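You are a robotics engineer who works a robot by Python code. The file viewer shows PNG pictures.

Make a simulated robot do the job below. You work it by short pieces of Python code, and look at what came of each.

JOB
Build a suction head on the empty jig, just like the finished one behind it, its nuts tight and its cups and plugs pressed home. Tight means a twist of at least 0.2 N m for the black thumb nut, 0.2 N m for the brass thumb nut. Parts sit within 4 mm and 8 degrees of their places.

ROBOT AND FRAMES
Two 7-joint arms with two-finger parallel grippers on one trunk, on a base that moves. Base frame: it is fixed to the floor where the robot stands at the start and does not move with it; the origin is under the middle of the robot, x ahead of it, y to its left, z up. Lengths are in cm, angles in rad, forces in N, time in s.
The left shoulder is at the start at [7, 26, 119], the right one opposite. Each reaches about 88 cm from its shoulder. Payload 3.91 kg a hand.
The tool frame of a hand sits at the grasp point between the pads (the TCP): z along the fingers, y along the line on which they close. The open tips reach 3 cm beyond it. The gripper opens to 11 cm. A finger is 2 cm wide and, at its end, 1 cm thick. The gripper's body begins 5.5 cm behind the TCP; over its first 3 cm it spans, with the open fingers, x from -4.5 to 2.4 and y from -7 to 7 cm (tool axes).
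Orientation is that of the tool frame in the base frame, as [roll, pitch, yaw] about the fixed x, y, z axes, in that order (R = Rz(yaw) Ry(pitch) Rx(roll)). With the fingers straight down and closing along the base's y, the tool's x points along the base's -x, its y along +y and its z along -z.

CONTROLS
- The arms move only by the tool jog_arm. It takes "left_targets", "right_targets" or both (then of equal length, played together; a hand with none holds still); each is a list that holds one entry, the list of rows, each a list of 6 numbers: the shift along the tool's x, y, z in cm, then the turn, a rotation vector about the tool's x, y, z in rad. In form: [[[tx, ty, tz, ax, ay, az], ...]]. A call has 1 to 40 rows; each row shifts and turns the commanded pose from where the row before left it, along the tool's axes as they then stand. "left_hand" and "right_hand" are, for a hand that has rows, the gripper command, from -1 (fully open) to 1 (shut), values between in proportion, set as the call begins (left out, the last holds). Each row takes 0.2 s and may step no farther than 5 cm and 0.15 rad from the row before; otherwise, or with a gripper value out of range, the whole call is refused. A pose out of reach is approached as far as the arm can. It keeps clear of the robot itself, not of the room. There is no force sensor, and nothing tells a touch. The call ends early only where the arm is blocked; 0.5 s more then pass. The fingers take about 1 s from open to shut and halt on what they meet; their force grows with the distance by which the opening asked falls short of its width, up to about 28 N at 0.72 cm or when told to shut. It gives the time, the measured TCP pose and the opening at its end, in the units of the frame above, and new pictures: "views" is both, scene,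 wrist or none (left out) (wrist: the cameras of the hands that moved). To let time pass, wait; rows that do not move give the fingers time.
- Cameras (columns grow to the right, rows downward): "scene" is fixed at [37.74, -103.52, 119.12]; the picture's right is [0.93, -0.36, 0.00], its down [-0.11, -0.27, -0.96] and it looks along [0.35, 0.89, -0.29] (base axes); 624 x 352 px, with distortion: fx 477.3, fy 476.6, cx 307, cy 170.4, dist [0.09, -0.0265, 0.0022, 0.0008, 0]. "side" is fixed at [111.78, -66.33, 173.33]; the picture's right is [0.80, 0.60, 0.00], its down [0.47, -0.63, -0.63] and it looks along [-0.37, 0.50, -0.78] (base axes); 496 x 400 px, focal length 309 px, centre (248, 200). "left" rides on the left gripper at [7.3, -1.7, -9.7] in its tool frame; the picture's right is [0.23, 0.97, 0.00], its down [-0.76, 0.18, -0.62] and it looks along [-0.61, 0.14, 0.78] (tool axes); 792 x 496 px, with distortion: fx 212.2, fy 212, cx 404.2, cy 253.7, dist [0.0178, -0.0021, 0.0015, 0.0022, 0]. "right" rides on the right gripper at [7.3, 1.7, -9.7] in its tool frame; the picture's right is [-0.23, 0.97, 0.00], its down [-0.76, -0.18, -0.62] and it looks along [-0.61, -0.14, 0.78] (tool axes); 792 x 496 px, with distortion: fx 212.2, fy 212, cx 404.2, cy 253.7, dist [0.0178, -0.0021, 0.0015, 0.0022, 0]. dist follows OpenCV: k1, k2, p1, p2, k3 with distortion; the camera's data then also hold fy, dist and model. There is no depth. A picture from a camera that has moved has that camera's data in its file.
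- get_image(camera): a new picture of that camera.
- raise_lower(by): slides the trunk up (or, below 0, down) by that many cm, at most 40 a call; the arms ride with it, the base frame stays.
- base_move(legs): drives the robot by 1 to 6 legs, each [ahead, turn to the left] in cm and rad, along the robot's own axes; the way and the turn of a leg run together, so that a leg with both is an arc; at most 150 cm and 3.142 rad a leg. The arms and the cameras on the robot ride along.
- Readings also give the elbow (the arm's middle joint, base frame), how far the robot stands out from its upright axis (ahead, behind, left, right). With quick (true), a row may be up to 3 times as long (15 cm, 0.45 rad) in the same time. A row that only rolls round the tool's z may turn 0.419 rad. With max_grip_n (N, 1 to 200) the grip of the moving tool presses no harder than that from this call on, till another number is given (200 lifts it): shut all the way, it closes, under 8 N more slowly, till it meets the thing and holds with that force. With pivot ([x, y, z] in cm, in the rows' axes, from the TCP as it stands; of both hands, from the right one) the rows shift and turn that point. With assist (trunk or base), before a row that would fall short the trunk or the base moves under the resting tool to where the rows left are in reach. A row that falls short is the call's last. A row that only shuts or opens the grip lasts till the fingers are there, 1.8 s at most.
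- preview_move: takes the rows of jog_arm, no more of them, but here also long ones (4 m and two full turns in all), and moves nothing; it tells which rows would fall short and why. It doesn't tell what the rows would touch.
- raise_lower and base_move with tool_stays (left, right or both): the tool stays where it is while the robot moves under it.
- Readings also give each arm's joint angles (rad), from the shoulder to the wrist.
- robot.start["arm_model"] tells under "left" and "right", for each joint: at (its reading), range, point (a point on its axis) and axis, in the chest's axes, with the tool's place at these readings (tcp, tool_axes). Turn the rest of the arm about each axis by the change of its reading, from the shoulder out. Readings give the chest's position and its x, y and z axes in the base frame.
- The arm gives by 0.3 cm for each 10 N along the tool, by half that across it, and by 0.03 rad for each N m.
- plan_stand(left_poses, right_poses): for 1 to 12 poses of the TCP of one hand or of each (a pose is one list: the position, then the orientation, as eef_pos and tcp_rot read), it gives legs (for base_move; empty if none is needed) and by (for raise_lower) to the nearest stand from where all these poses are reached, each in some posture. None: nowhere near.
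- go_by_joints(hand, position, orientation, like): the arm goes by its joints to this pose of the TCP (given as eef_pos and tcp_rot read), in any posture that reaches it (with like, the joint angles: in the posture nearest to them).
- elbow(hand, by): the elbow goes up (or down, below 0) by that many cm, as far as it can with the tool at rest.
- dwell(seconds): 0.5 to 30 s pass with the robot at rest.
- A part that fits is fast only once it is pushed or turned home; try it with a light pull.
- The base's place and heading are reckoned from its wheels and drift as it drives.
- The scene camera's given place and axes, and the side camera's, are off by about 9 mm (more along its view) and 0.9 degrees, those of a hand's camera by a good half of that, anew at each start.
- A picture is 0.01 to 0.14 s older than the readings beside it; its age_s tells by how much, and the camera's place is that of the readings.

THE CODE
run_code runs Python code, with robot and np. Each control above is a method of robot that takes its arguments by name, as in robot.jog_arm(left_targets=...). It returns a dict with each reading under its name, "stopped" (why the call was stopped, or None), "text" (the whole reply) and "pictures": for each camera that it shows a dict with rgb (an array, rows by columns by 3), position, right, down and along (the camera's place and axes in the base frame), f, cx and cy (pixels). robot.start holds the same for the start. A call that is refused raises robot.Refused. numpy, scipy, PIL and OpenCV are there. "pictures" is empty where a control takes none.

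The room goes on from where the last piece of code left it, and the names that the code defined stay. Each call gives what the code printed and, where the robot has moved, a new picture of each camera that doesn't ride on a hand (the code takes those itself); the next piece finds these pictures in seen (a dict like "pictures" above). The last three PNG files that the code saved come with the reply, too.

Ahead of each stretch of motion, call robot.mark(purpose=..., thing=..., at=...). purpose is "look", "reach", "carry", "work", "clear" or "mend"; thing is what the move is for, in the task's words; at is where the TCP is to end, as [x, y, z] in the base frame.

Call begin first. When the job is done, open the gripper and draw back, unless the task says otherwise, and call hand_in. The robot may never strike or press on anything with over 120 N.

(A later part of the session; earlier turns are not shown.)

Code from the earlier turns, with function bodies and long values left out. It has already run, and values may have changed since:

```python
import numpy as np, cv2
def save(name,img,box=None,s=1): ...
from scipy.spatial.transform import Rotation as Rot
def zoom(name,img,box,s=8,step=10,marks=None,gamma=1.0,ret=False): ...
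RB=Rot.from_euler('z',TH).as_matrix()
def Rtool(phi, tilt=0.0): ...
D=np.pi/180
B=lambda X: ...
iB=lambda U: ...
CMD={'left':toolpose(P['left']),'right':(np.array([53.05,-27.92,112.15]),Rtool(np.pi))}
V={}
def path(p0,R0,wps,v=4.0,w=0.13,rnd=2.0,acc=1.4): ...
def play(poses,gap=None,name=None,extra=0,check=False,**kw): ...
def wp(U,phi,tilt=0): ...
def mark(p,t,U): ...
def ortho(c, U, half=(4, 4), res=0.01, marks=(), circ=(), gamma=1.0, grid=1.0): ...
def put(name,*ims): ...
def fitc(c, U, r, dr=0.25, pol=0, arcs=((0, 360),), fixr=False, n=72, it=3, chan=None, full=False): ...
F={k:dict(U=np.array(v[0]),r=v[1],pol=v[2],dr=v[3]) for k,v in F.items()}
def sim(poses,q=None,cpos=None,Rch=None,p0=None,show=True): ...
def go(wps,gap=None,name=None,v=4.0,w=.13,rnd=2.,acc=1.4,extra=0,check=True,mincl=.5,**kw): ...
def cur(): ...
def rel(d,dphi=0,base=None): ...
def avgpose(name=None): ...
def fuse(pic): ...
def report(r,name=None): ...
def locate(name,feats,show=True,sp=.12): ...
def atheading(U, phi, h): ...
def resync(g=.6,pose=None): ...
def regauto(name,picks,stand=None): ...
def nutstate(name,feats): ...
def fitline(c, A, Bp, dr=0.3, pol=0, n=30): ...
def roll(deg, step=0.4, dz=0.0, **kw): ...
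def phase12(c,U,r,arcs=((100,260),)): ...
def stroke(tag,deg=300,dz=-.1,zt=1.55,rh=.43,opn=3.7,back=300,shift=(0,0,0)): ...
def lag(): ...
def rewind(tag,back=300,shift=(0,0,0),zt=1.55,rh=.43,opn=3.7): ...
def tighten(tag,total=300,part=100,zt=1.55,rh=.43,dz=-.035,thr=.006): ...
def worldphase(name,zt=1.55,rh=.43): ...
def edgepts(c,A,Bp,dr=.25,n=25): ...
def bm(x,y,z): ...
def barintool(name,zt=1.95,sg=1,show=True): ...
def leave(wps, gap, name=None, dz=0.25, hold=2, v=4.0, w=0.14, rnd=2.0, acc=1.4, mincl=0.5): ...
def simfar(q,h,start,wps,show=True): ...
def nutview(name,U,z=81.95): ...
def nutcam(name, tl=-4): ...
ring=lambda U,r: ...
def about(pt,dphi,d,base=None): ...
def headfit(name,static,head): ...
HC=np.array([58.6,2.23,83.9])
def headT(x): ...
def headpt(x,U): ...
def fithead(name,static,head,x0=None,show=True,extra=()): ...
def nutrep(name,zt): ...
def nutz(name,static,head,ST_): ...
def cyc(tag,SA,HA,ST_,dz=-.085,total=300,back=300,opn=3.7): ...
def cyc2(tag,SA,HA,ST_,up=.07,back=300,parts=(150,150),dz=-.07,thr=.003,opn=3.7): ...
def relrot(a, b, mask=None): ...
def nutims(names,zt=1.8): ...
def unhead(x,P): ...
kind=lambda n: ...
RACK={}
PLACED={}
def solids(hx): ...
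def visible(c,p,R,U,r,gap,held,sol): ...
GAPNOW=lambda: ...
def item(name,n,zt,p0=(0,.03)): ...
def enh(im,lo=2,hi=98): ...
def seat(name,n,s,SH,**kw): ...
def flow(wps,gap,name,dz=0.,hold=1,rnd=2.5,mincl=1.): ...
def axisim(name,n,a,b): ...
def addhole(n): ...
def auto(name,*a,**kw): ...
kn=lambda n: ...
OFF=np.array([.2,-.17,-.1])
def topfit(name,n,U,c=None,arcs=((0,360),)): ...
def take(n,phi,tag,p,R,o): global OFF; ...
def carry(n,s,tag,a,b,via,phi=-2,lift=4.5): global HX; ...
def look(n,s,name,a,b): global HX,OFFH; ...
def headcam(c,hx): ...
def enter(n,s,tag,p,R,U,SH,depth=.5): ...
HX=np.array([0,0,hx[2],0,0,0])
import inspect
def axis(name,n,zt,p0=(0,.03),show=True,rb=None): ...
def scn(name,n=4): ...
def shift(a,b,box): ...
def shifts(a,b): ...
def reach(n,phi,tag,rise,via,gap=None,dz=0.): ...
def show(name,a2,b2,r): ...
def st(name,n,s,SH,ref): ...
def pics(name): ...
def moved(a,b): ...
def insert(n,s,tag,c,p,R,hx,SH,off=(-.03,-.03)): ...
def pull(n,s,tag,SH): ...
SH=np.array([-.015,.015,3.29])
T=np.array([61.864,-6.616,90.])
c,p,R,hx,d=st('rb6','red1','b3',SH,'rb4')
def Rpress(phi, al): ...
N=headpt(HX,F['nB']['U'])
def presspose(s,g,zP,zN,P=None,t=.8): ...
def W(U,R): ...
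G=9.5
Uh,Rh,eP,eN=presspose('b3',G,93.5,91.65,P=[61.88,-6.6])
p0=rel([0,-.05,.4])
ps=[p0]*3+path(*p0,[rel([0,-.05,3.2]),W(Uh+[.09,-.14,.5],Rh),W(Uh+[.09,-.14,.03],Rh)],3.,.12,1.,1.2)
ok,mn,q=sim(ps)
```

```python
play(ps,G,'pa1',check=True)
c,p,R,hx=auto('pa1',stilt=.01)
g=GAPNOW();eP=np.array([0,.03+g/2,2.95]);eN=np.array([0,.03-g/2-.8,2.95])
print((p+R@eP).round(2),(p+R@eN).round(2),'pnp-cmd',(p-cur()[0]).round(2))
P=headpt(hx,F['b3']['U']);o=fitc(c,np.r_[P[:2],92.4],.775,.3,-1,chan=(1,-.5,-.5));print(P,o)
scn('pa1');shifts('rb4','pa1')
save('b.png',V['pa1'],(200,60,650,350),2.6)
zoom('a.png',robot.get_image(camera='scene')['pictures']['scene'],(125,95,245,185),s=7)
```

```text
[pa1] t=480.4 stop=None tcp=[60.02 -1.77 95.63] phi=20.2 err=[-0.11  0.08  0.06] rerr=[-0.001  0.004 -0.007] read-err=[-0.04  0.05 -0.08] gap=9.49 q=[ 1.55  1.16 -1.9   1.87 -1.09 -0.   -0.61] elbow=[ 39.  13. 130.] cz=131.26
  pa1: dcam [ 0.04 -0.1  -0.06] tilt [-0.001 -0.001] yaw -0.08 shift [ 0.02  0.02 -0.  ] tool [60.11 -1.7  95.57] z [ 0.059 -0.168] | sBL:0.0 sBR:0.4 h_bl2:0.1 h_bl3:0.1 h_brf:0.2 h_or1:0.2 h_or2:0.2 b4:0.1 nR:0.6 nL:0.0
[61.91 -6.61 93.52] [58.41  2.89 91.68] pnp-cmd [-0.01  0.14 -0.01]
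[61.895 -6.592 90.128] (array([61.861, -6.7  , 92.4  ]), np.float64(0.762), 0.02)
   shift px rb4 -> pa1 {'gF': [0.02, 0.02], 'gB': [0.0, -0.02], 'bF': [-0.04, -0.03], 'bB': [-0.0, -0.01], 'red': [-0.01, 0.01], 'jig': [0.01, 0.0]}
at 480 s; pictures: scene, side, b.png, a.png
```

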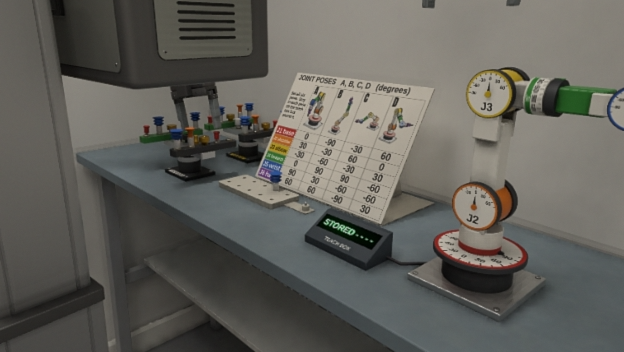

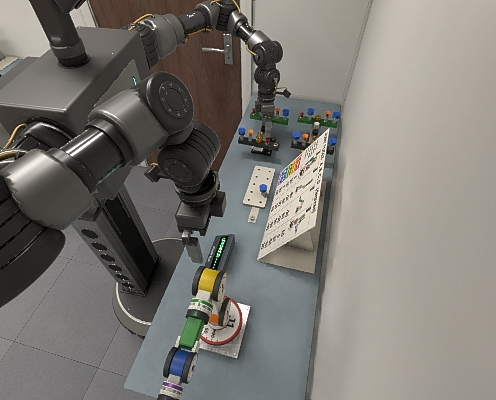

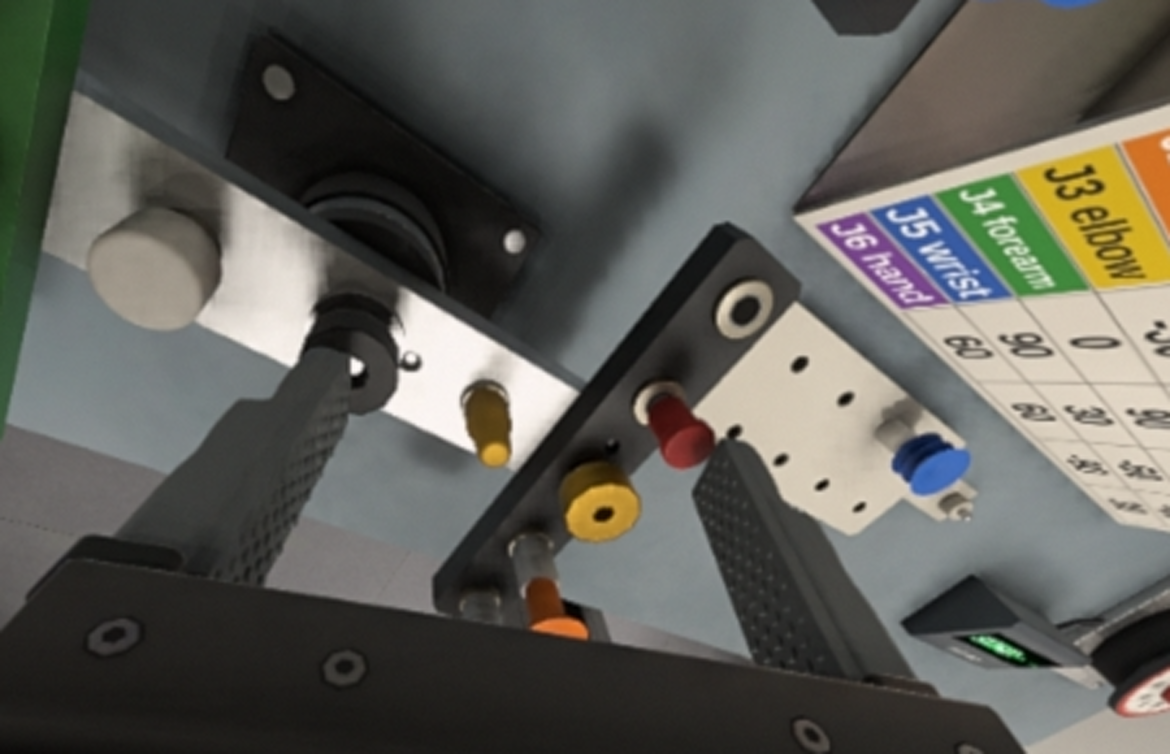

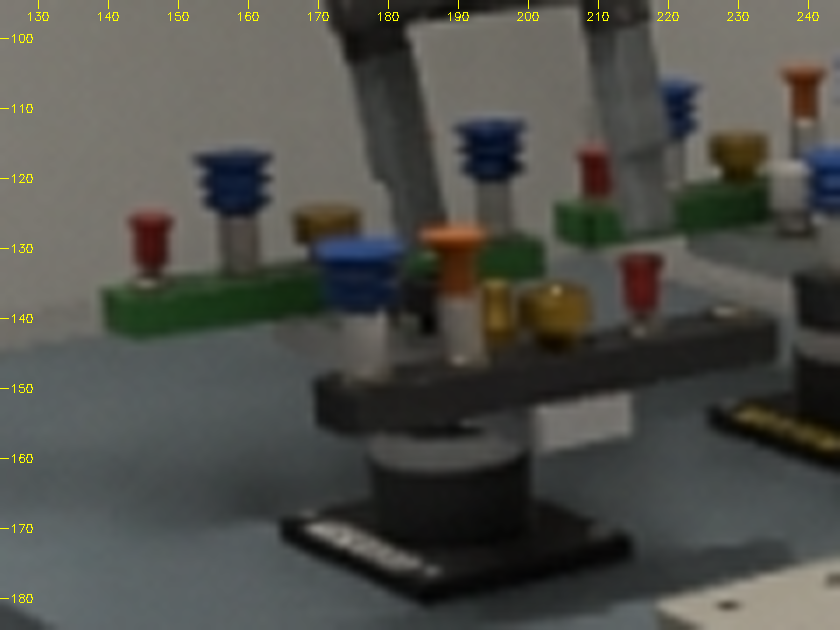

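```python
off=cur()[0]-p;PP=[61.87,-6.61]
def pp(s,g,zP,zN): 
    U,Rp,_,_=presspose(s,g,zP,zN,P=PP);return W(U+off,Rp)
def tips(name,s,ref,x0=None):
    c,p,R,hx=auto(name,stilt=.03);g=GAPNOW();sg=-1 if s=='b3' else 1
    eP=np.array([0,.03-sg*g/2,2.95]);eN=np.array([0,.03+sg*(g/2+.8),2.95]);Uc,Rc_=cur()
    a,b=p+R@eP,p+R@eN;ac,bc=Uc-off+Rc_@eP,Uc-off+Rc_@eN
    print('   plug tip',a.round(2),'nut tip',b.round(2),'over',(a-ac).round(2),(b-bc).round(2),'gap',g)
    scn(name);shifts(ref,name)
    save('b.png',V[name],(200,60,650,350),2.4)
    zoom('a.png',robot.get_image(camera='scene')['pictures']['scene'],(125,95,245,185),s=7)
    return c,p,R,hx
mark('work','red plug',presspose('b3',G,91.95,90.65,P=PP)[0])
play([pp('b3',G,93.2,91.3),pp('b3',G,92.75,90.75),pp('b3',G,92.42,90.3),pp('b3',G,92.2,90.0)],name='pa2')
c,p,R,hx=tips('pa2','b3','pa1')
```

```text
[pa2] t=481.4 stop=None tcp=[59.78 -1.65 94.73] phi=20.2 err=[-0.24  0.14  0.67] rerr=[ 0.021  0.004 -0.007] read-err=[-0.06 -0.09  0.12] gap=9.46 q=[ 1.52  1.16 -1.9   1.85 -1.05 -0.01 -0.64] elbow=[ 39.  14. 129.] cz=131.38
  pa2: dcam [ 0.05 -0.14 -0.11] tilt [-0. -0.] yaw -0.12 shift [ 0.02  0.02 -0.01] tool [59.92 -1.63 94.79] z [ 0.07  -0.178] | sBL:0.1 sBR:0.2 h_bl2:0.1 h_bl3:0.1 h_brf:0.2 h_or1:0.1 h_or2:0.1 b4:0.1 nR:0.7 nL:0.0
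   plug tip [61.74 -6.54 92.81] nut tip [58.27  2.91 90.84] over [-0.12  0.05  0.61] [-0.06  0.12  0.84] gap 9.46
   shift px pa1 -> pa2 {'gF': [0.01, 0.01], 'gB': [0.01, 0.01], 'bF': [0.01, 0.01], 'bB': [0.01, 0.01], 'red': [0.01, 0.01], 'jig': [0.01, 0.0]}
at 481 s; pictures: scene, side, b.png, a.png
```

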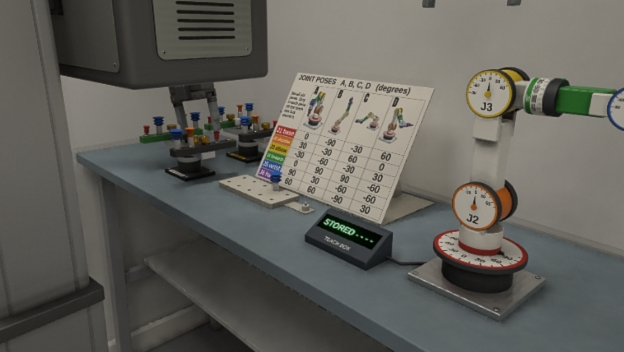

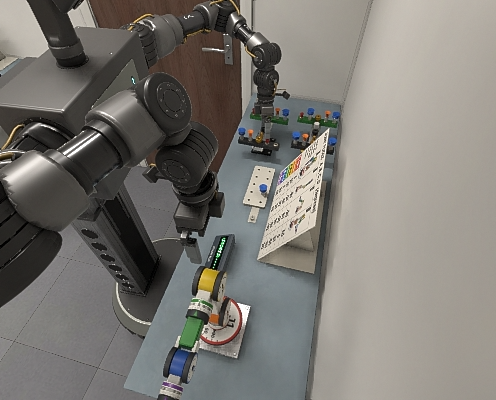

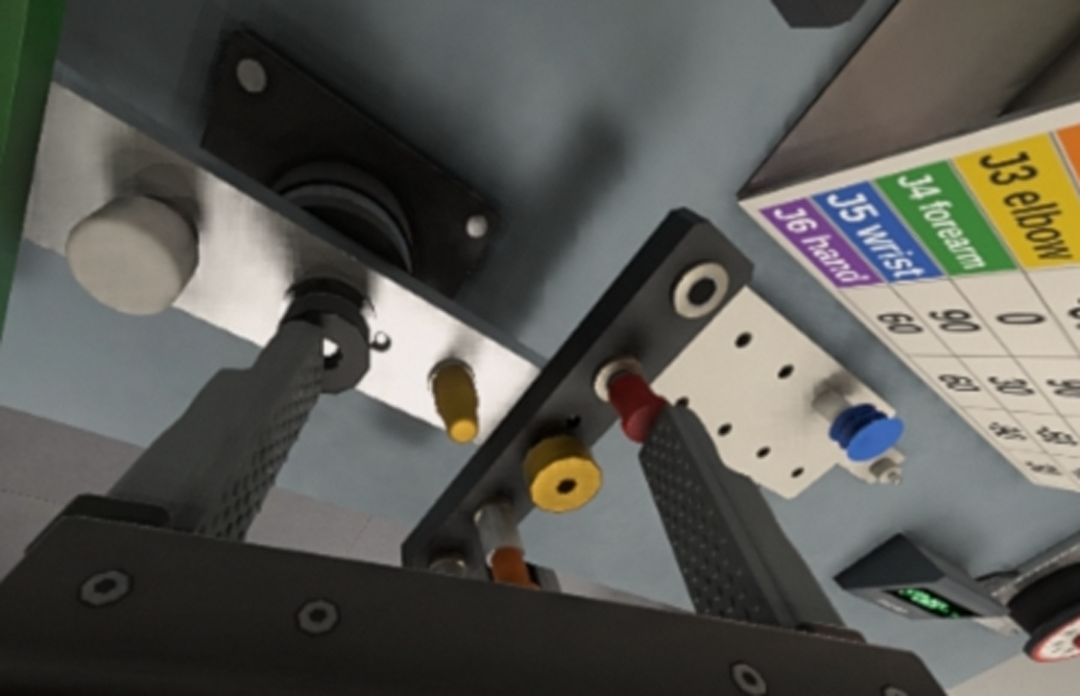

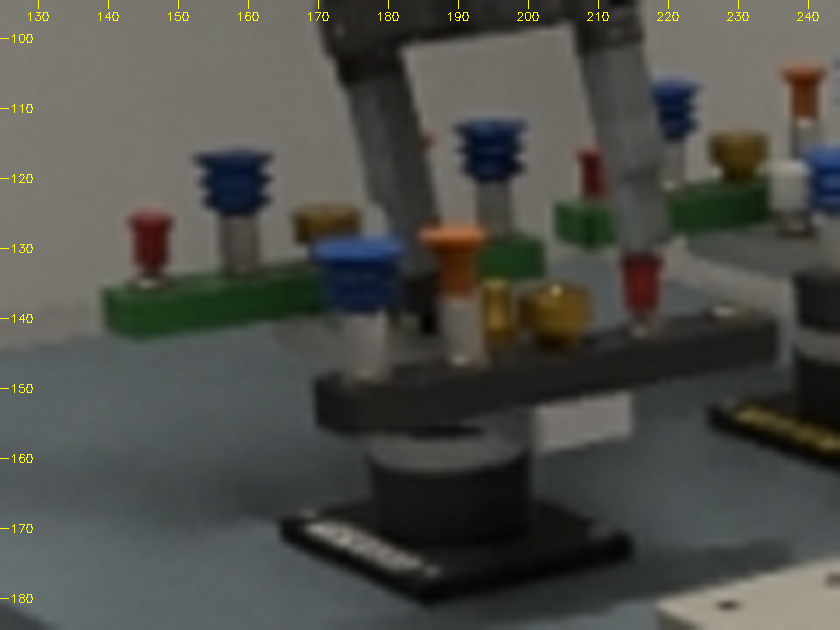

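```python
A0=np.array([92.2,90.0]);A1=np.array([90.9,89.5])
play([pp('b3',G,*(A0+(A1-A0)*f)) for f in (.18,.42,.66,.86,1.)],name='pa3')
c,p,R,hx=tips('pa3','b3','pa1')
```

```text
[pa3] t=482.7 stop=None tcp=[60.04 -2.02 94.41] phi=20.4 err=[-0.03 -0.08  1.23] rerr=[ 0.017 -0.001 -0.003] read-err=[-0.04  0.09  0.01] gap=9.46 q=[ 1.52  1.12 -1.91  1.86 -1.1  -0.06 -0.58] elbow=[ 40.  13. 129.] cz=131.46
  pa3: dcam [-0.01  0.   -0.03] tilt [ 0. -0.] yaw 0.08 shift [ 0.01 -0.   -0.01] tool [60.03 -1.93 94.43] z [ 0.049 -0.109] | sBL:0.2 sBR:0.3 h_bl2:0.1 h_bl3:0.1 h_brf:0.2 h_or1:0.1 h_or2:0.1 b4:0.1 nR:0.6 nL:0.0
   plug tip [61.81 -6.69 92.07] nut tip [58.28  2.86 90.85] over [-0.05 -0.1   1.18] [-0.01 -0.06  1.34] gap 9.46
   shift px pa1 -> pa3 {'gF': [0.02, -0.03], 'gB': [0.0, 0.01], 'bF': [0.04, 0.03], 'bB': [-0.08, 0.05], 'red': [0.01, -0.05], 'jig': [0.01, 0.0]}
at 483 s; pictures: scene, side, b.png, a.png
```

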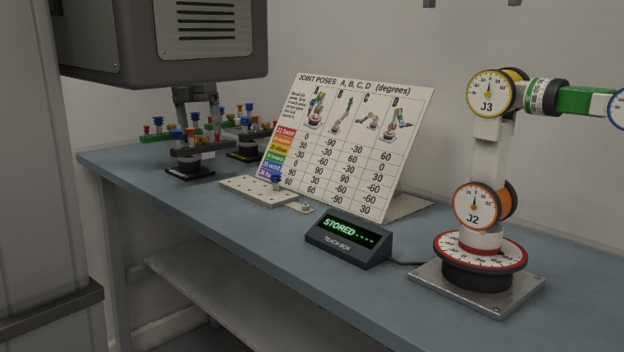

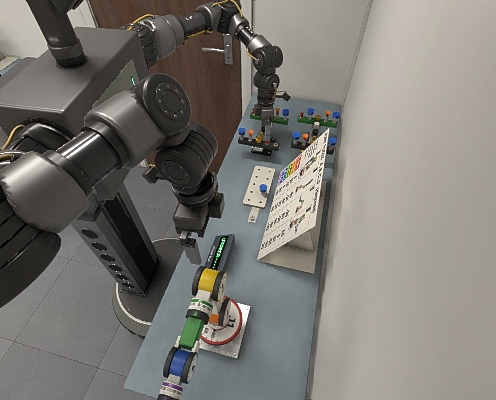

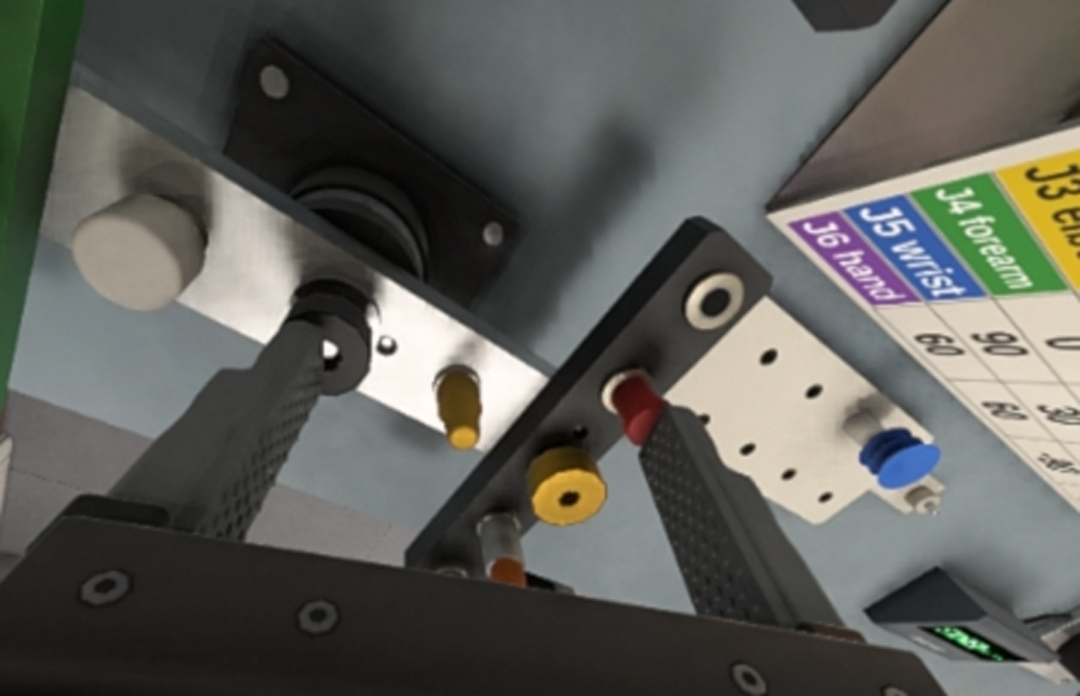

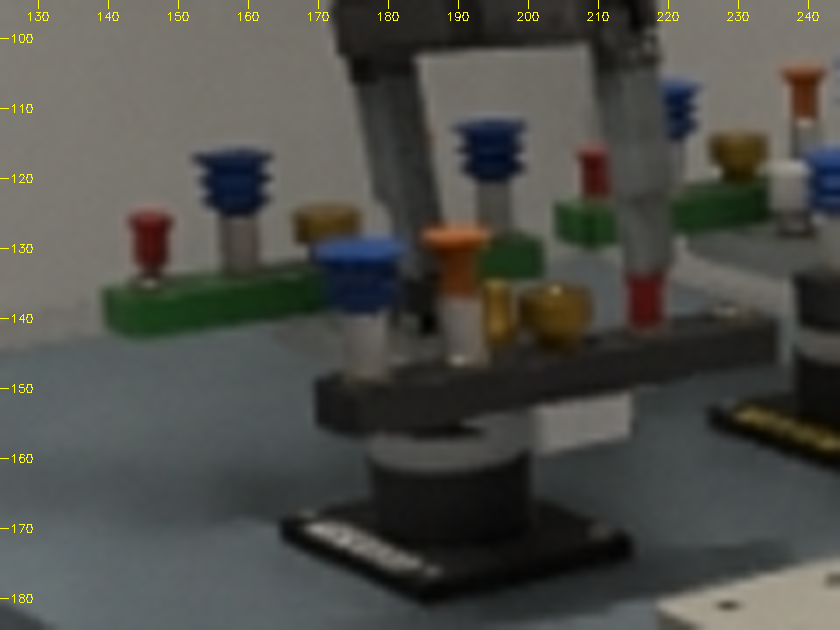

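```python
P=headpt(hx,F['b3']['U']);az=np.degrees(np.arctan2(*(c['position']-P)[[1,0]]));print(az,c['position']-P)
ims=[]
for nm in ('pa2','pa3'):
    cc,_,_,h2=auto(nm,stilt=.03,show=False)
    rim=fitc(cc,P,.85,.15,-1,arcs=((az-90,az+90),),fixr=True);sh=fitc(cc,rim[0]-[.05,.15,0],.6,.3,-1,chan=(1,-.5,-.5),arcs=((az-70,az+70),),fixr=True)
    v=(P-cc['position']);dd=(sh[0]-rim[0])[:2];print(nm,rim,sh,'shoulder height',(dd@v[:2])/(v[:2]@v[:2])*-v[2])
    ims.append(ortho(cc,P-[.3,.7,0],half=(2,2),res=.007,gamma=.8,circ=[(rim[0],.85),(rim[0],.6)]))
put('a.png',*ims)
```

```text
68.87660814719327 [ 3.813  9.869 13.721]
pa2 (array([61.915, -6.557, 90.113]), 0.85, 0.008) (array([61.79 , -7.01 , 90.113]), 0.6, 0.021) shoulder height 0.5710092876485389
pa3 (array([61.942, -6.584, 90.113]), 0.85, 0.005) (array([61.949, -6.777, 90.113]), 0.6, 0.017) shoulder height 0.2301214330553408
at 483 s; pictures: a.png
```

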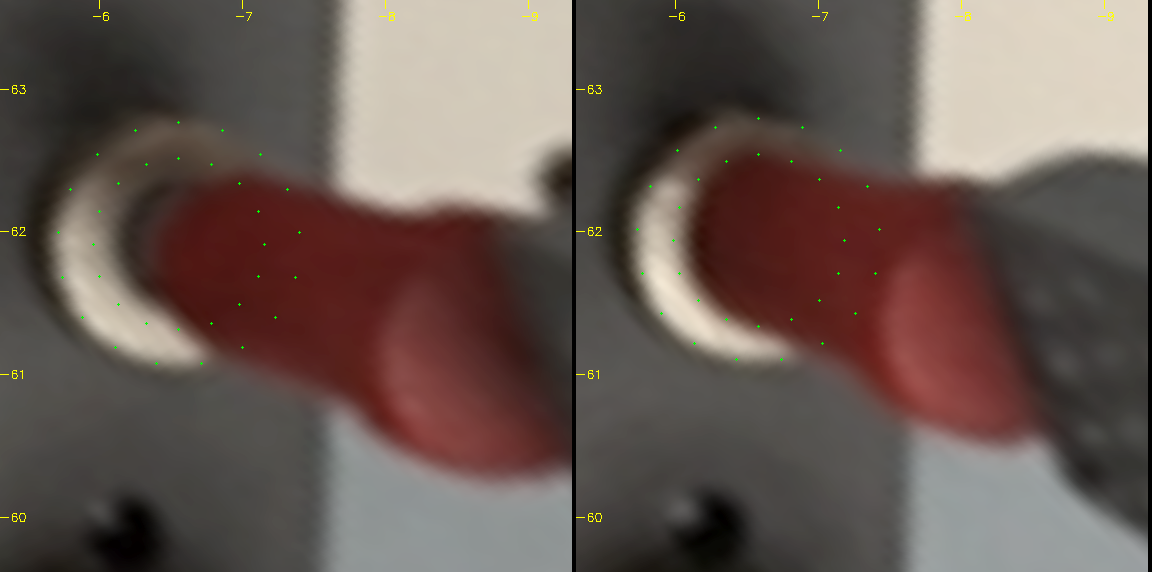

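```python
play([pp('b3',G,90.75,89.42),pp('b3',G,90.6,89.32)],name='pa4')
c,p,R,hx=tips('pa4','b3','pa1')
P=headpt(hx,F['b3']['U'])
ims=[]
for nm in ('pa3','pa4'):
    cc,_,_,h2=auto(nm,stilt=.03,show=False)
    rim=fitc(cc,P,.85,.15,-1,arcs=((az-90,az+90),),fixr=True);sh=fitc(cc,rim[0],.6,.2,1,chan=(0,.5,.5),arcs=((az-10,az+100),),fixr=True)
    print(nm,rim,sh)
    ims.append(ortho(cc,P-[.3,.7,0],half=(2,2),res=.007,gamma=.8,circ=[(rim[0],.85),(rim[0],.6)]))
put('c.png',*ims)
```

```text
[pa4] t=483.2 stop=None tcp=[59.96 -2.   94.44] phi=20.4 err=[-0.12 -0.03  1.5 ] rerr=[ 0.014 -0.003 -0.004] read-err=[ 0.04 -0.13 -0.01] gap=9.44 q=[ 1.52  1.11 -1.91  1.86 -1.1  -0.07 -0.58] elbow=[ 41.  13. 129.] cz=131.28
  pa4: dcam [-0.   -0.08 -0.04] tilt [ 0.003 -0.001] yaw 0.19 shift [ 0.02 -0.   -0.01] tool [60.05 -1.99 94.41] z [ 0.047 -0.102] | sBL:0.1 sBR:0.5 bl4:0.4 h_bl2:0.1 h_bl3:0.2 h_brf:0.3 h_or1:0.2 h_or2:0.2 b4:0.1 nR:0.7 nL:0.0
   plug tip [61.82 -6.72 92.01] nut tip [58.29  2.82 90.87] over [-0.04 -0.14  1.41] [ 0.01 -0.11  1.54] gap 9.44
   shift px pa1 -> pa4 {'gF': [0.14, -0.25], 'gB': [0.01, 0.01], 'bF': [0.13, 0.09], 'bB': [0.01, 0.53], 'red': [0.13, -0.45], 'jig': [0.01, 0.0]}
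pa3 (array([61.938, -6.594, 90.097]), 0.85, 0.005) (array([61.899, -6.651, 90.097]), 0.6, 0.004)
pa4 (array([61.966, -6.599, 90.097]), 0.85, 0.008) (array([61.929, -6.644, 90.097]), 0.6, 0.005)
at 483 s; pictures: scene, side, b.png, a.png, c.png
```

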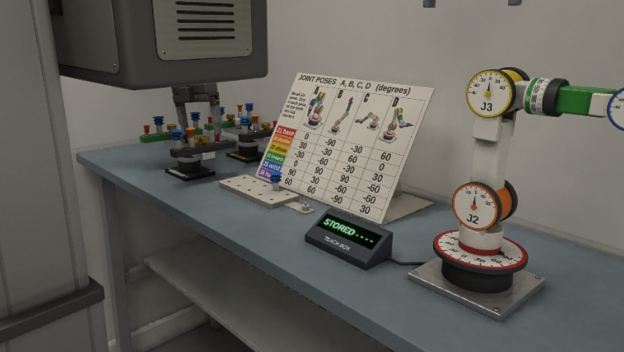

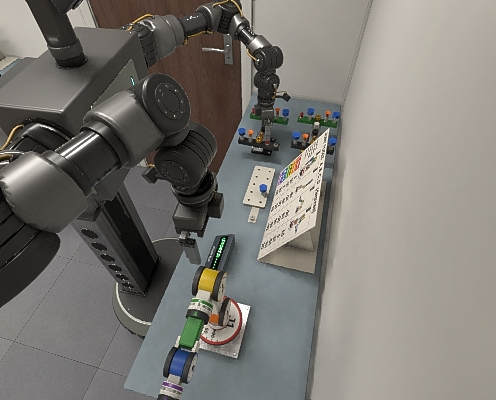

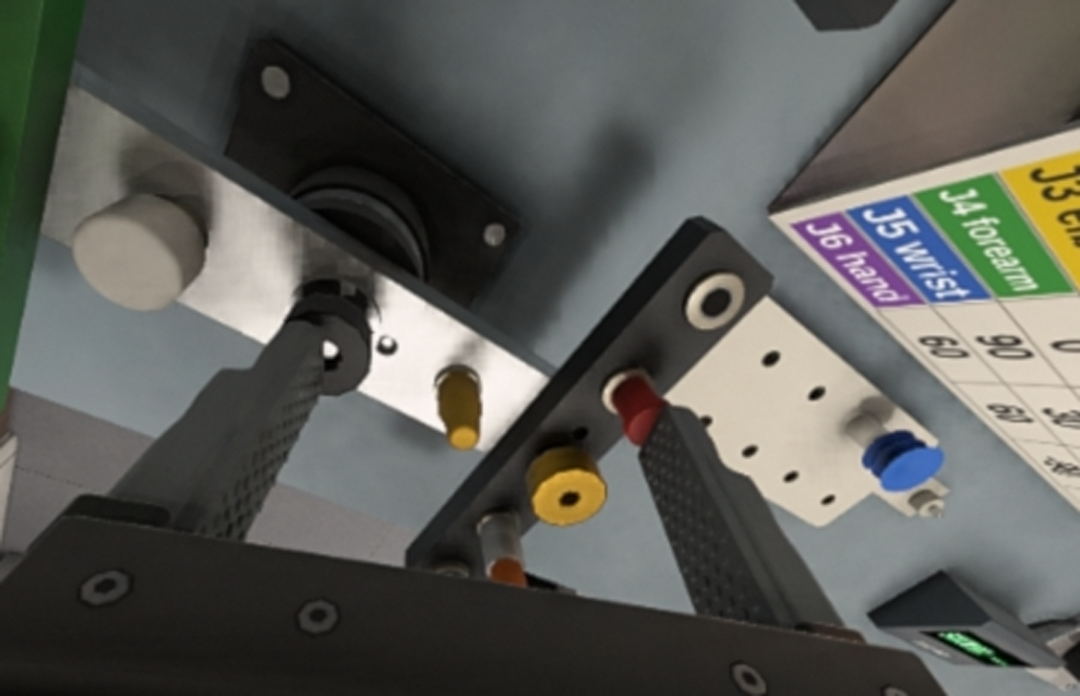

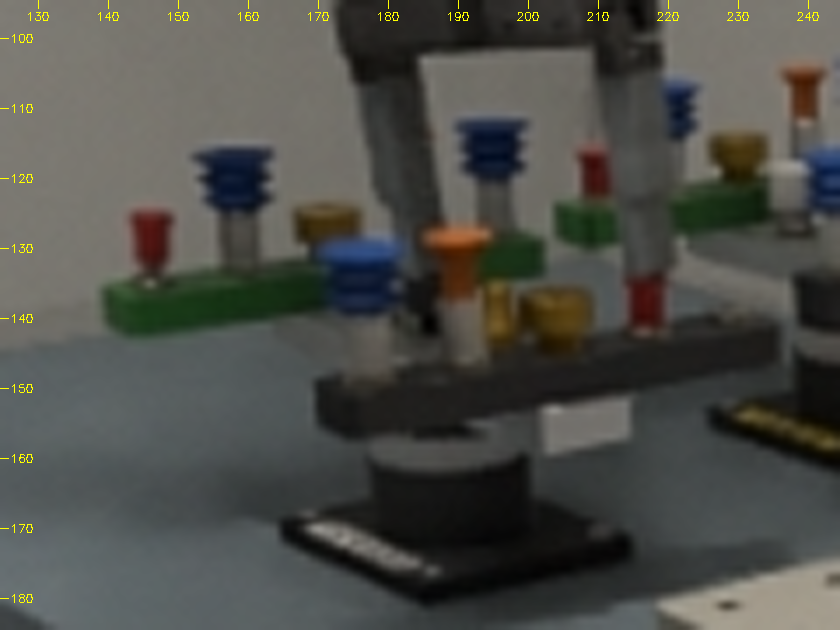

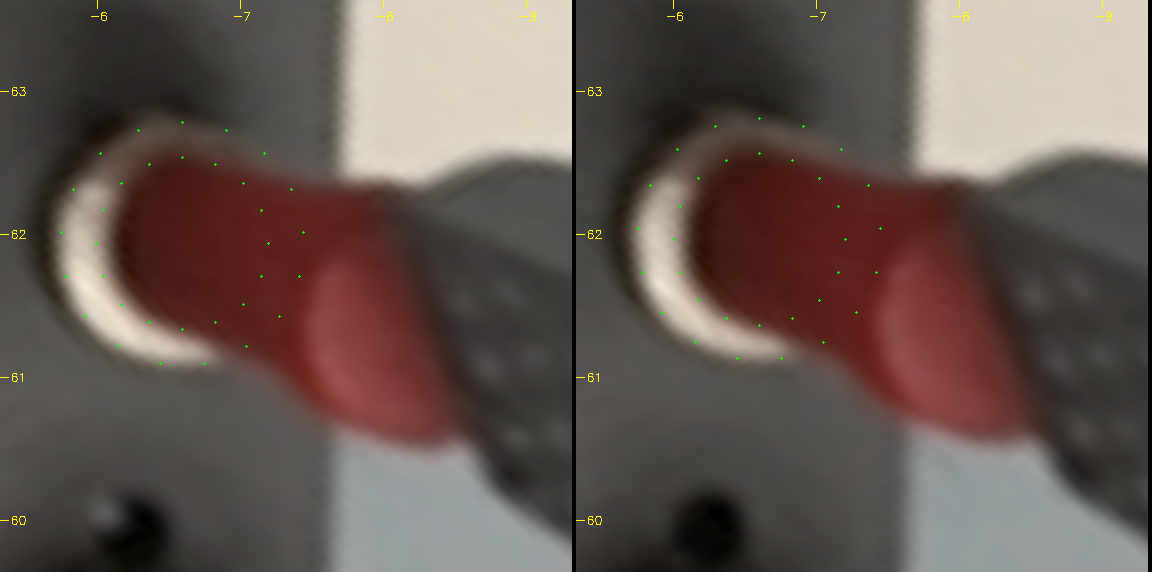

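```python
PLACED['b3']=('red1',92.02)
n='bl4';Uh=RACK[n]+[0,0,3.8]
mark('reach','blue cup',RACK[n]+[0,0,.7])
go([rel([0,0,5.2]),wp((62.8,-13,97.5),8),wp(Uh+OFF+[0,0,3],-2),wp(Uh+OFF,-2)],name='bd1',rnd=2.5,w=.14,mincl=1.)
c,p,R,hx=auto('bd1');o=topfit('bd1',n,RACK[n],c);print(o,RACK[n])
scn('bd1');shifts('pa1','bd1');pics('bd1')
```

```text
sim ok clear toy,card,back,side [40.7  4.4 17.  26.9] q [ 1.42  0.41 -1.92  1.73 -1.18 -0.2  -0.38] elbow [ 58.  -6. 125.] limit margin [1.37 0.81 0.65 0.57 0.19 1.81 2.41] dq 0.11
[bd1] t=486.0 stop=None tcp=[ 64.8  -26.39  89.31] phi=-2.3 err=[-0.24  0.2   0.  ] rerr=[ 0.001 -0.    -0.005] read-err=[-0.03 -0.11 -0.01] gap=9.46 q=[ 1.44  0.41 -1.93  1.77 -1.18 -0.2  -0.35] elbow=[ 58.  -6. 125.] cz=130.93
  bd1: dcam [-0.03 -0.06  0.06] tilt [0. 0.] yaw 0.02 shift [0. 0. 0.] tool [ 64.78 -26.41  89.22] z [-0.    -0.001] | sFR:0.4 sBR:0.3 bl4:0.6 h_bl1:0.0 h_bl2:0.0 h_bl3:0.0 h_brf:0.2 h_or1:0.1 h_red1:0.1 h_wh:0.1
(array([ 65.042, -26.432,  85.45 ]), np.float64(1.449), 0.02) [ 64.92  -26.446  85.45 ]
   shift px pa1 -> bd1 {'gF': [-0.04, 0.0], 'gB': [0.01, 0.01], 'bF': [0.18, -0.06], 'bB': [0.0, 0.04], 'red': [-0.01, 0.03], 'jig': [-0.01, 0.04]}
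at 486 s; pictures: scene, side, b.png, a.png
```

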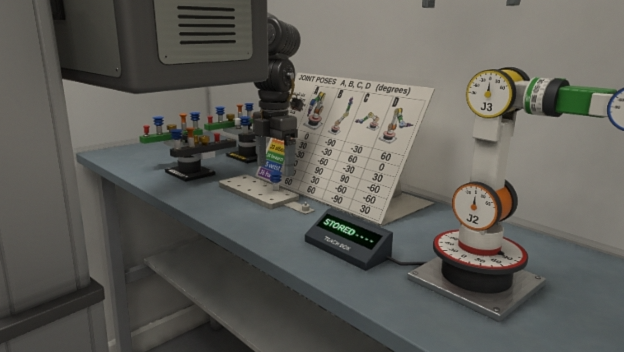

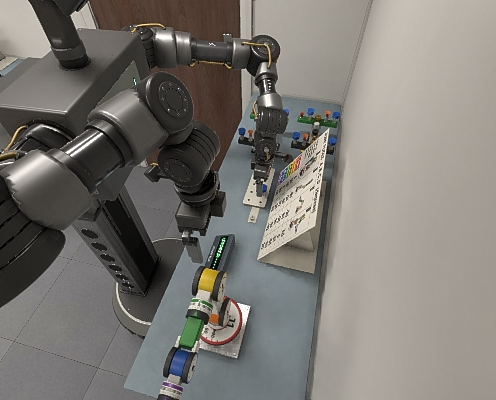

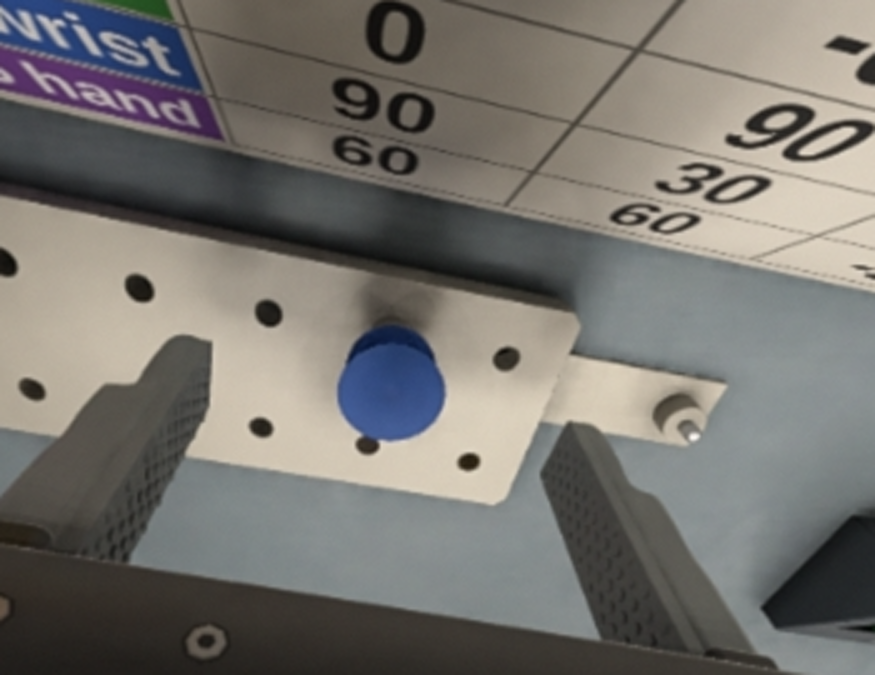

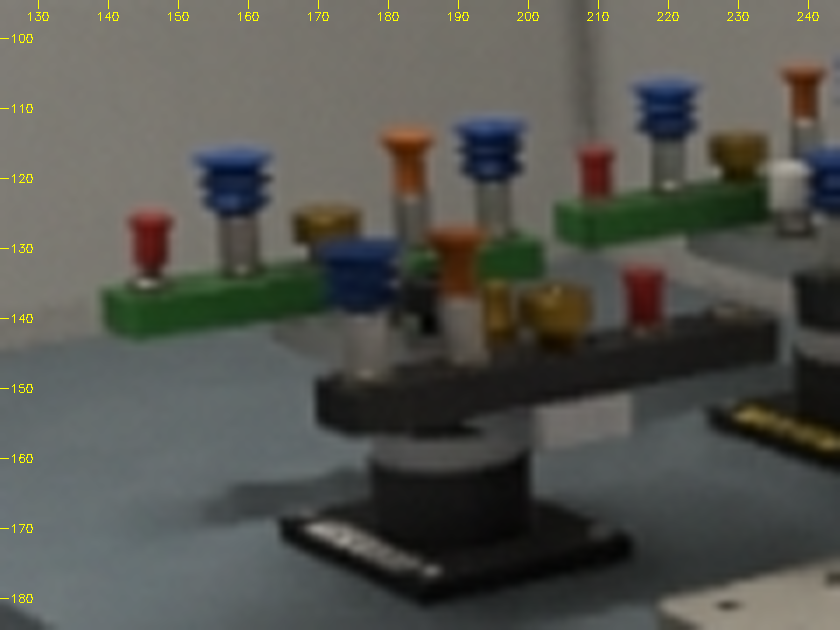

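```python
exec(inspect.getsource(take).replace("go([rel(-e*[.85,.85,1])],name=tag+'2'","go([rel(-e*[.85,.85,1])],gap=4.1,name=tag+'2'"))
o=(RACK['bl4']+np.array([.01,0,0]),)
a,b=take('bl4',-2,'bd',p,R,o)
assert np.abs(b[:2]).max()<.2
c,p,R,hx,U,a2,b2=carry('bl4','b4','bd',a,b,[((65,-20,95.5),.3),((65.4,-11.5,99.),.8)],lift=5.)
show('bd4',a2,b2,1.53)
```

```text
sim ok clear toy,card,back,side [40.7  2.8 16.9 45.8] q [ 1.38  0.39 -1.95  1.68 -1.14 -0.22 -0.41] elbow [ 58.  -7. 123.] limit margin [1.54 0.79 0.61 0.78 0.29 1.79 2.59] dq 0.04
[bd2] t=487.2 stop=None tcp=[ 64.95 -26.42  86.14] phi=-2.3 err=[-0.21  0.17 -0.1 ] rerr=[ 0.001  0.001 -0.005] read-err=[-0.07 -0.15  0.09] gap=4.09 q=[ 1.38  0.39 -1.97  1.68 -1.12 -0.23 -0.42] elbow=[ 58.  -6. 123.] cz=131.4
  bd2: dcam [-0.07 -0.1   0.05] tilt [0. 0.] yaw 0.02 shift [0. 0. 0.] tool [ 64.95 -26.41  86.09] z [-0.001  0.   ] | sFR:0.5 sBR:0.5 bl4:0.2 h_bl1:0.1 h_bl2:0.1 h_bl3:0.1 h_red1:0.0 h_red2:0.1
    open: top in tool [0.12  0.023 0.639] (np.float64(1.447), 0.015)
[bd3] t=488.2 stop=None tcp=[ 64.98 -26.41  86.14] phi=-2.3 err=[-0.19  0.17 -0.09] rerr=[ 0.001  0.001 -0.005] read-err=[-0.06 -0.15  0.1 ] gap=2.91 q=[ 1.38  0.39 -1.97  1.68 -1.12 -0.23 -0.42] elbow=[ 58.  -6. 123.] cz=131.4
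  bd3: dcam [-0.06 -0.09  0.05] tilt [0. 0.] yaw 0.02 shift [0. 0. 0.] tool [ 64.97 -26.41  86.11] z [-0.001  0.   ] | sFR:0.6 sBR:0.4 h_bl1:0.1 h_bl2:0.1 h_bl3:0.1 h_red1:0.1 h_red2:0.1 h_wh:0.2
    bl4 top (array([-0.003,  0.03 ]), 0.008, array([0.027, 0.025]), 0.007) shoulder [-0.016  0.047  4.897] 0.012 gap 2.91
sim ok clear toy,card,back,side [40.7  3.2 16.5 32.1] q [ 1.63  0.85 -1.97  1.77 -1.21 -0.03 -0.78] elbow [ 49.   7. 132.] limit margin [1.3  0.79 0.59 0.63 0.21 1.79 2.22] dq 0.08
[bd4] t=490.7 stop=None tcp=[65.47 -6.71 96.9 ] phi=-2.3 err=[-0.14  0.11  0.  ] rerr=[-0.002  0.    -0.005] read-err=[-0.1   0.06 -0.04] gap=2.91 q=[ 1.67  0.85 -2.02  1.79 -1.19 -0.02 -0.77] elbow=[ 49.   8. 133.] cz=131.0
  bd4: dcam [ 0.03 -0.07 -0.03] tilt [-0.007  0.002] yaw -0.23 shift [ 0.01 -0.02 -0.01] tool [65.49 -6.67 96.85] z [-0. -0.] | sBL:0.1 sBR:0.4 h_bl1:0.2 h_bl2:0.0 h_bl3:0.1 h_bl4:0.1 h_brf:0.0 h_or1:0.1 h_or2:0.1 h_red1:0.2 h_red2:0.1 h_wh:0.2 nB:0.1 nL:0.6
    bl4 top (array([-0.001,  0.028]), 0.006, array([-0.029,  0.017]), 0.013) shoulder [-0.062  0.037  4.897] 0.008 gap 2.91
    socket model [65.458 -6.697 90.181] hole [ 0.14  -0.023] 0.008 rim [0.074 0.024] 0.011 zerr -0.02
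at 491 s; pictures: scene, side, a.png, b.png
```

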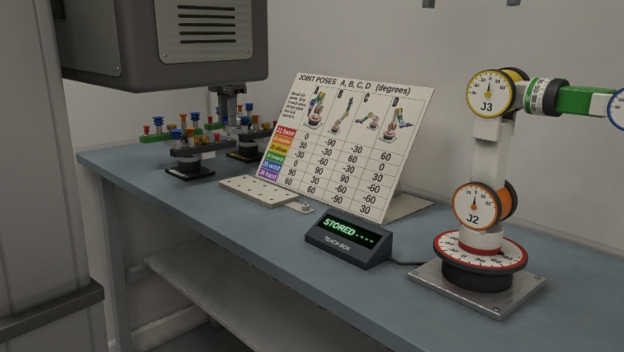

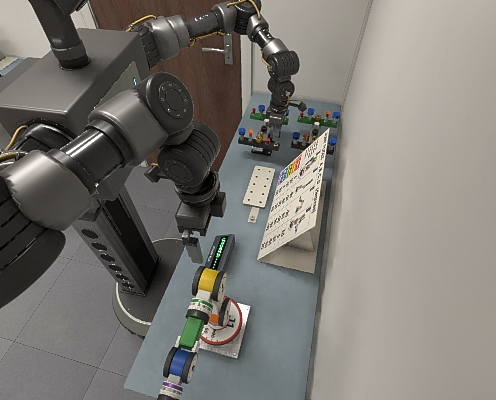

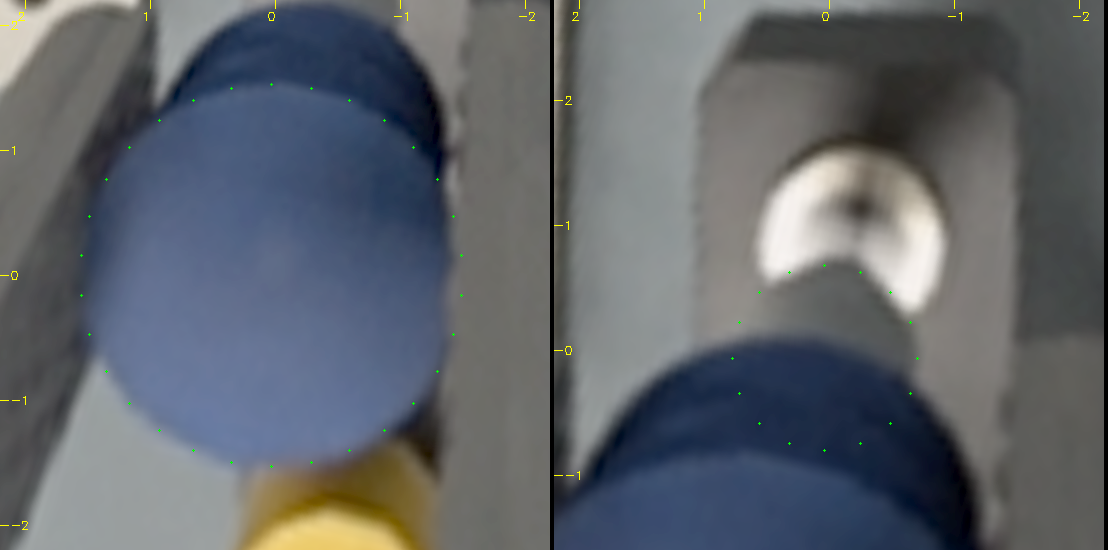

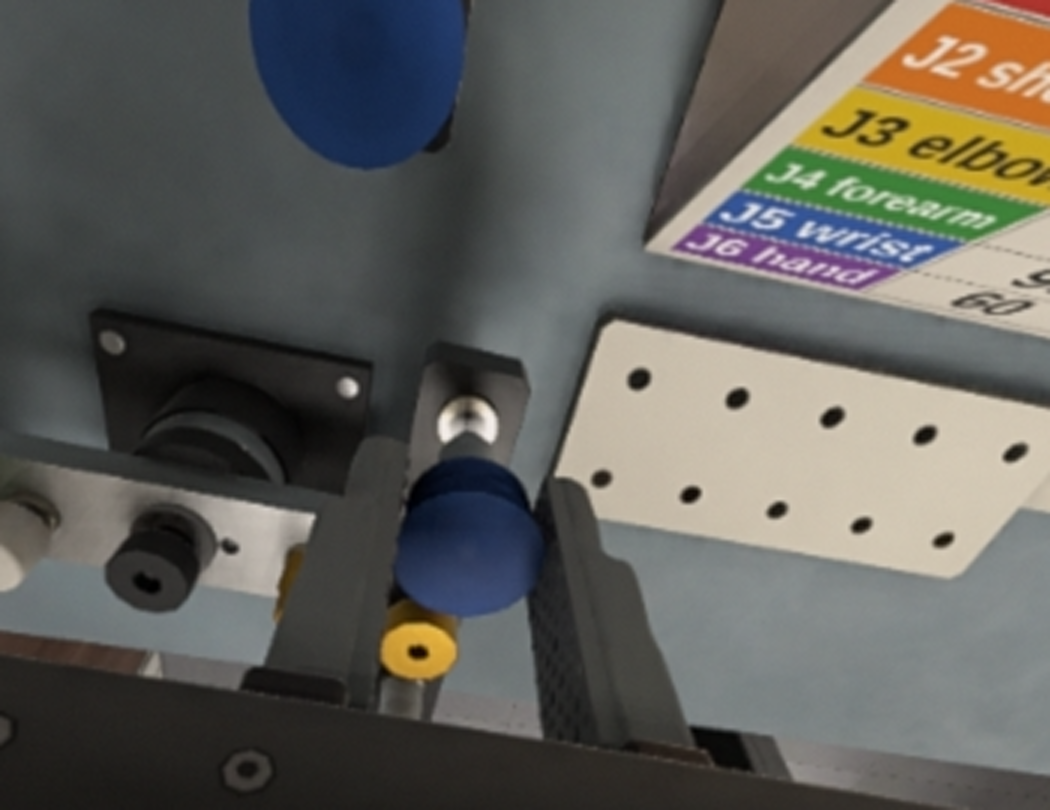

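```python
SH=np.array([-.06,.035,4.92])
ok,d,e=insert('bl4','b4','bd',c,p,R,hx,SH,off=(-.03,-.03));print(ok,d,e)
```

```text
target [65.482 -6.71  90.   ] err [-0.05   0.003  1.933]
[bd5] t=491.8 stop=None tcp=[65.62 -6.73 95.36] phi=-2.3 err=[-0.03  0.1  -0.02] rerr=[-0.001  0.    -0.004] read-err=[-0.17 -0.02  0.15] gap=2.91 q=[ 1.64  0.84 -2.03  1.77 -1.16 -0.03 -0.78] elbow=[ 49.   7. 132.] cz=131.0
  bd5: dcam [-0.01 -0.05 -0.01] tilt [-0.007  0.003] yaw -0.22 shift [ 0.01 -0.03 -0.01] tool [65.57 -6.69 95.41] z [-0.     0.001] | sBL:0.1 sBR:0.5 h_bl1:0.2 h_bl2:0.1 h_bl3:0.0 h_bl4:0.1 h_brf:0.2 h_or1:0.0 h_or2:0.2 h_red1:0.1 h_red2:0.1 h_wh:0.1 nB:0.1 nL:0.4
   shoulder over socket [ 0.04 -0.02  0.32] zerr 0.06 cmd z 95.38 pnp-cmd [-0.08  0.14  0.03]
    bl4 top (array([-0.012,  0.038]), 0.007, array([-0.017,  0.027]), 0.007) shoulder [ 0.259 -0.042  4.92 ] 0.008 gap 2.91
   shift px bd4 -> bd5 {'gF': [0.01, -0.01], 'gB': [0.01, 0.01], 'bF': [0.0, 0.01], 'bB': [0.0, 0.01], 'red': [0.0, -0.01], 'jig': [0.01, 0.0]}
   gap to seat 0.49
   load 0.07 err [ 0.022 -0.009  0.494]
[bd6] t=492.6 stop=None tcp=[65.55 -6.76 95.  ] phi=-2.3 err=[-0.09  0.07  0.12] rerr=[ 0.003 -0.001 -0.004] read-err=[-0.12 -0.12  0.05] gap=2.91 q=[ 1.63  0.84 -2.03  1.76 -1.16 -0.04 -0.78] elbow=[ 49.   7. 131.] cz=131.01
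  bd6: dcam [-0.03 -0.06 -0.  ] tilt [-0.006  0.   ] yaw 0.08 shift [-0.   -0.03 -0.01] tool [65.52 -6.74 94.99] z [0.001 0.005] | sBL:0.1 sBR:0.5 h_bl1:0.2 h_bl2:0.1 h_bl3:0.1 h_bl4:0.1 h_brf:0.1 h_or1:0.0 h_or2:0.0 h_red1:0.1 h_red2:0.0 h_wh:0.1 nB:0.0 nL:0.3
   shoulder over socket [-0.03 -0.08 -0.11] zerr 0.14 cmd z 94.89 pnp-cmd [-0.12  0.08  0.11]
    bl4 top (array([-0.012,  0.031]), 0.006, array([-0.019,  0.031]), 0.01) shoulder [0.098 0.011 4.92 ] 0.008 gap 2.91
   shift px bd4 -> bd6 {'gF': [0.07, -0.01], 'gB': [0.04, -0.0], 'bF': [-0.02, 0.02], 'bB': [0.0, 0.04], 'red': [0.05, -0.04], 'jig': [0.01, 0.0]}
   gap to seat 0.07
[bd7] t=493.4 stop=None tcp=[65.59 -6.97 94.81] phi=-2.4 err=[-0.05 -0.14  0.23] rerr=[ 0.011 -0.    -0.007] read-err=[-0.06  0.11  0.21] gap=2.91 q=[ 1.63  0.83 -2.03  1.76 -1.16 -0.04 -0.78] elbow=[ 49.   7. 131.] cz=131.05
  bd7: dcam [-0.06 -0.06  0.01] tilt [0. 0.] yaw -0.13 shift [ 0.01 -0.01 -0.01] tool [65.58 -6.83 94.87] z [0.001 0.011] | sBL:0.1 sBR:0.5 h_bl1:0.2 h_bl2:0.0 h_bl3:0.1 h_bl4:0.1 h_brf:0.2 h_or1:0.1 h_or2:0.1 h_red1:0.1 h_red2:0.1 h_wh:0.1 nB:0.1 nL:0.1
   shoulder over socket [ 0.06 -0.09 -0.16] zerr 0.33 cmd z 94.59 pnp-cmd [-0.05 -0.01  0.29]
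    bl4 top (array([-0.007,  0.043]), 0.007, array([-0.03,  0.04]), 0.008) shoulder [ 0.012 -0.061  4.92 ] 0.02 gap 2.91
   shift px bd4 -> bd7 {'gF': [0.26, -0.44], 'gB': [0.1, 0.0], 'bF': [0.03, -0.01], 'bB': [0.09, 0.38], 'red': [0.54, -0.63], 'jig': [0.01, 0.0]}
   gap to seat -0.05
True [ 0.061 -0.088 -0.159] [ 0.044 -0.101 -0.047]
at 493 s; pictures: scene, side, b.png, a.png
```

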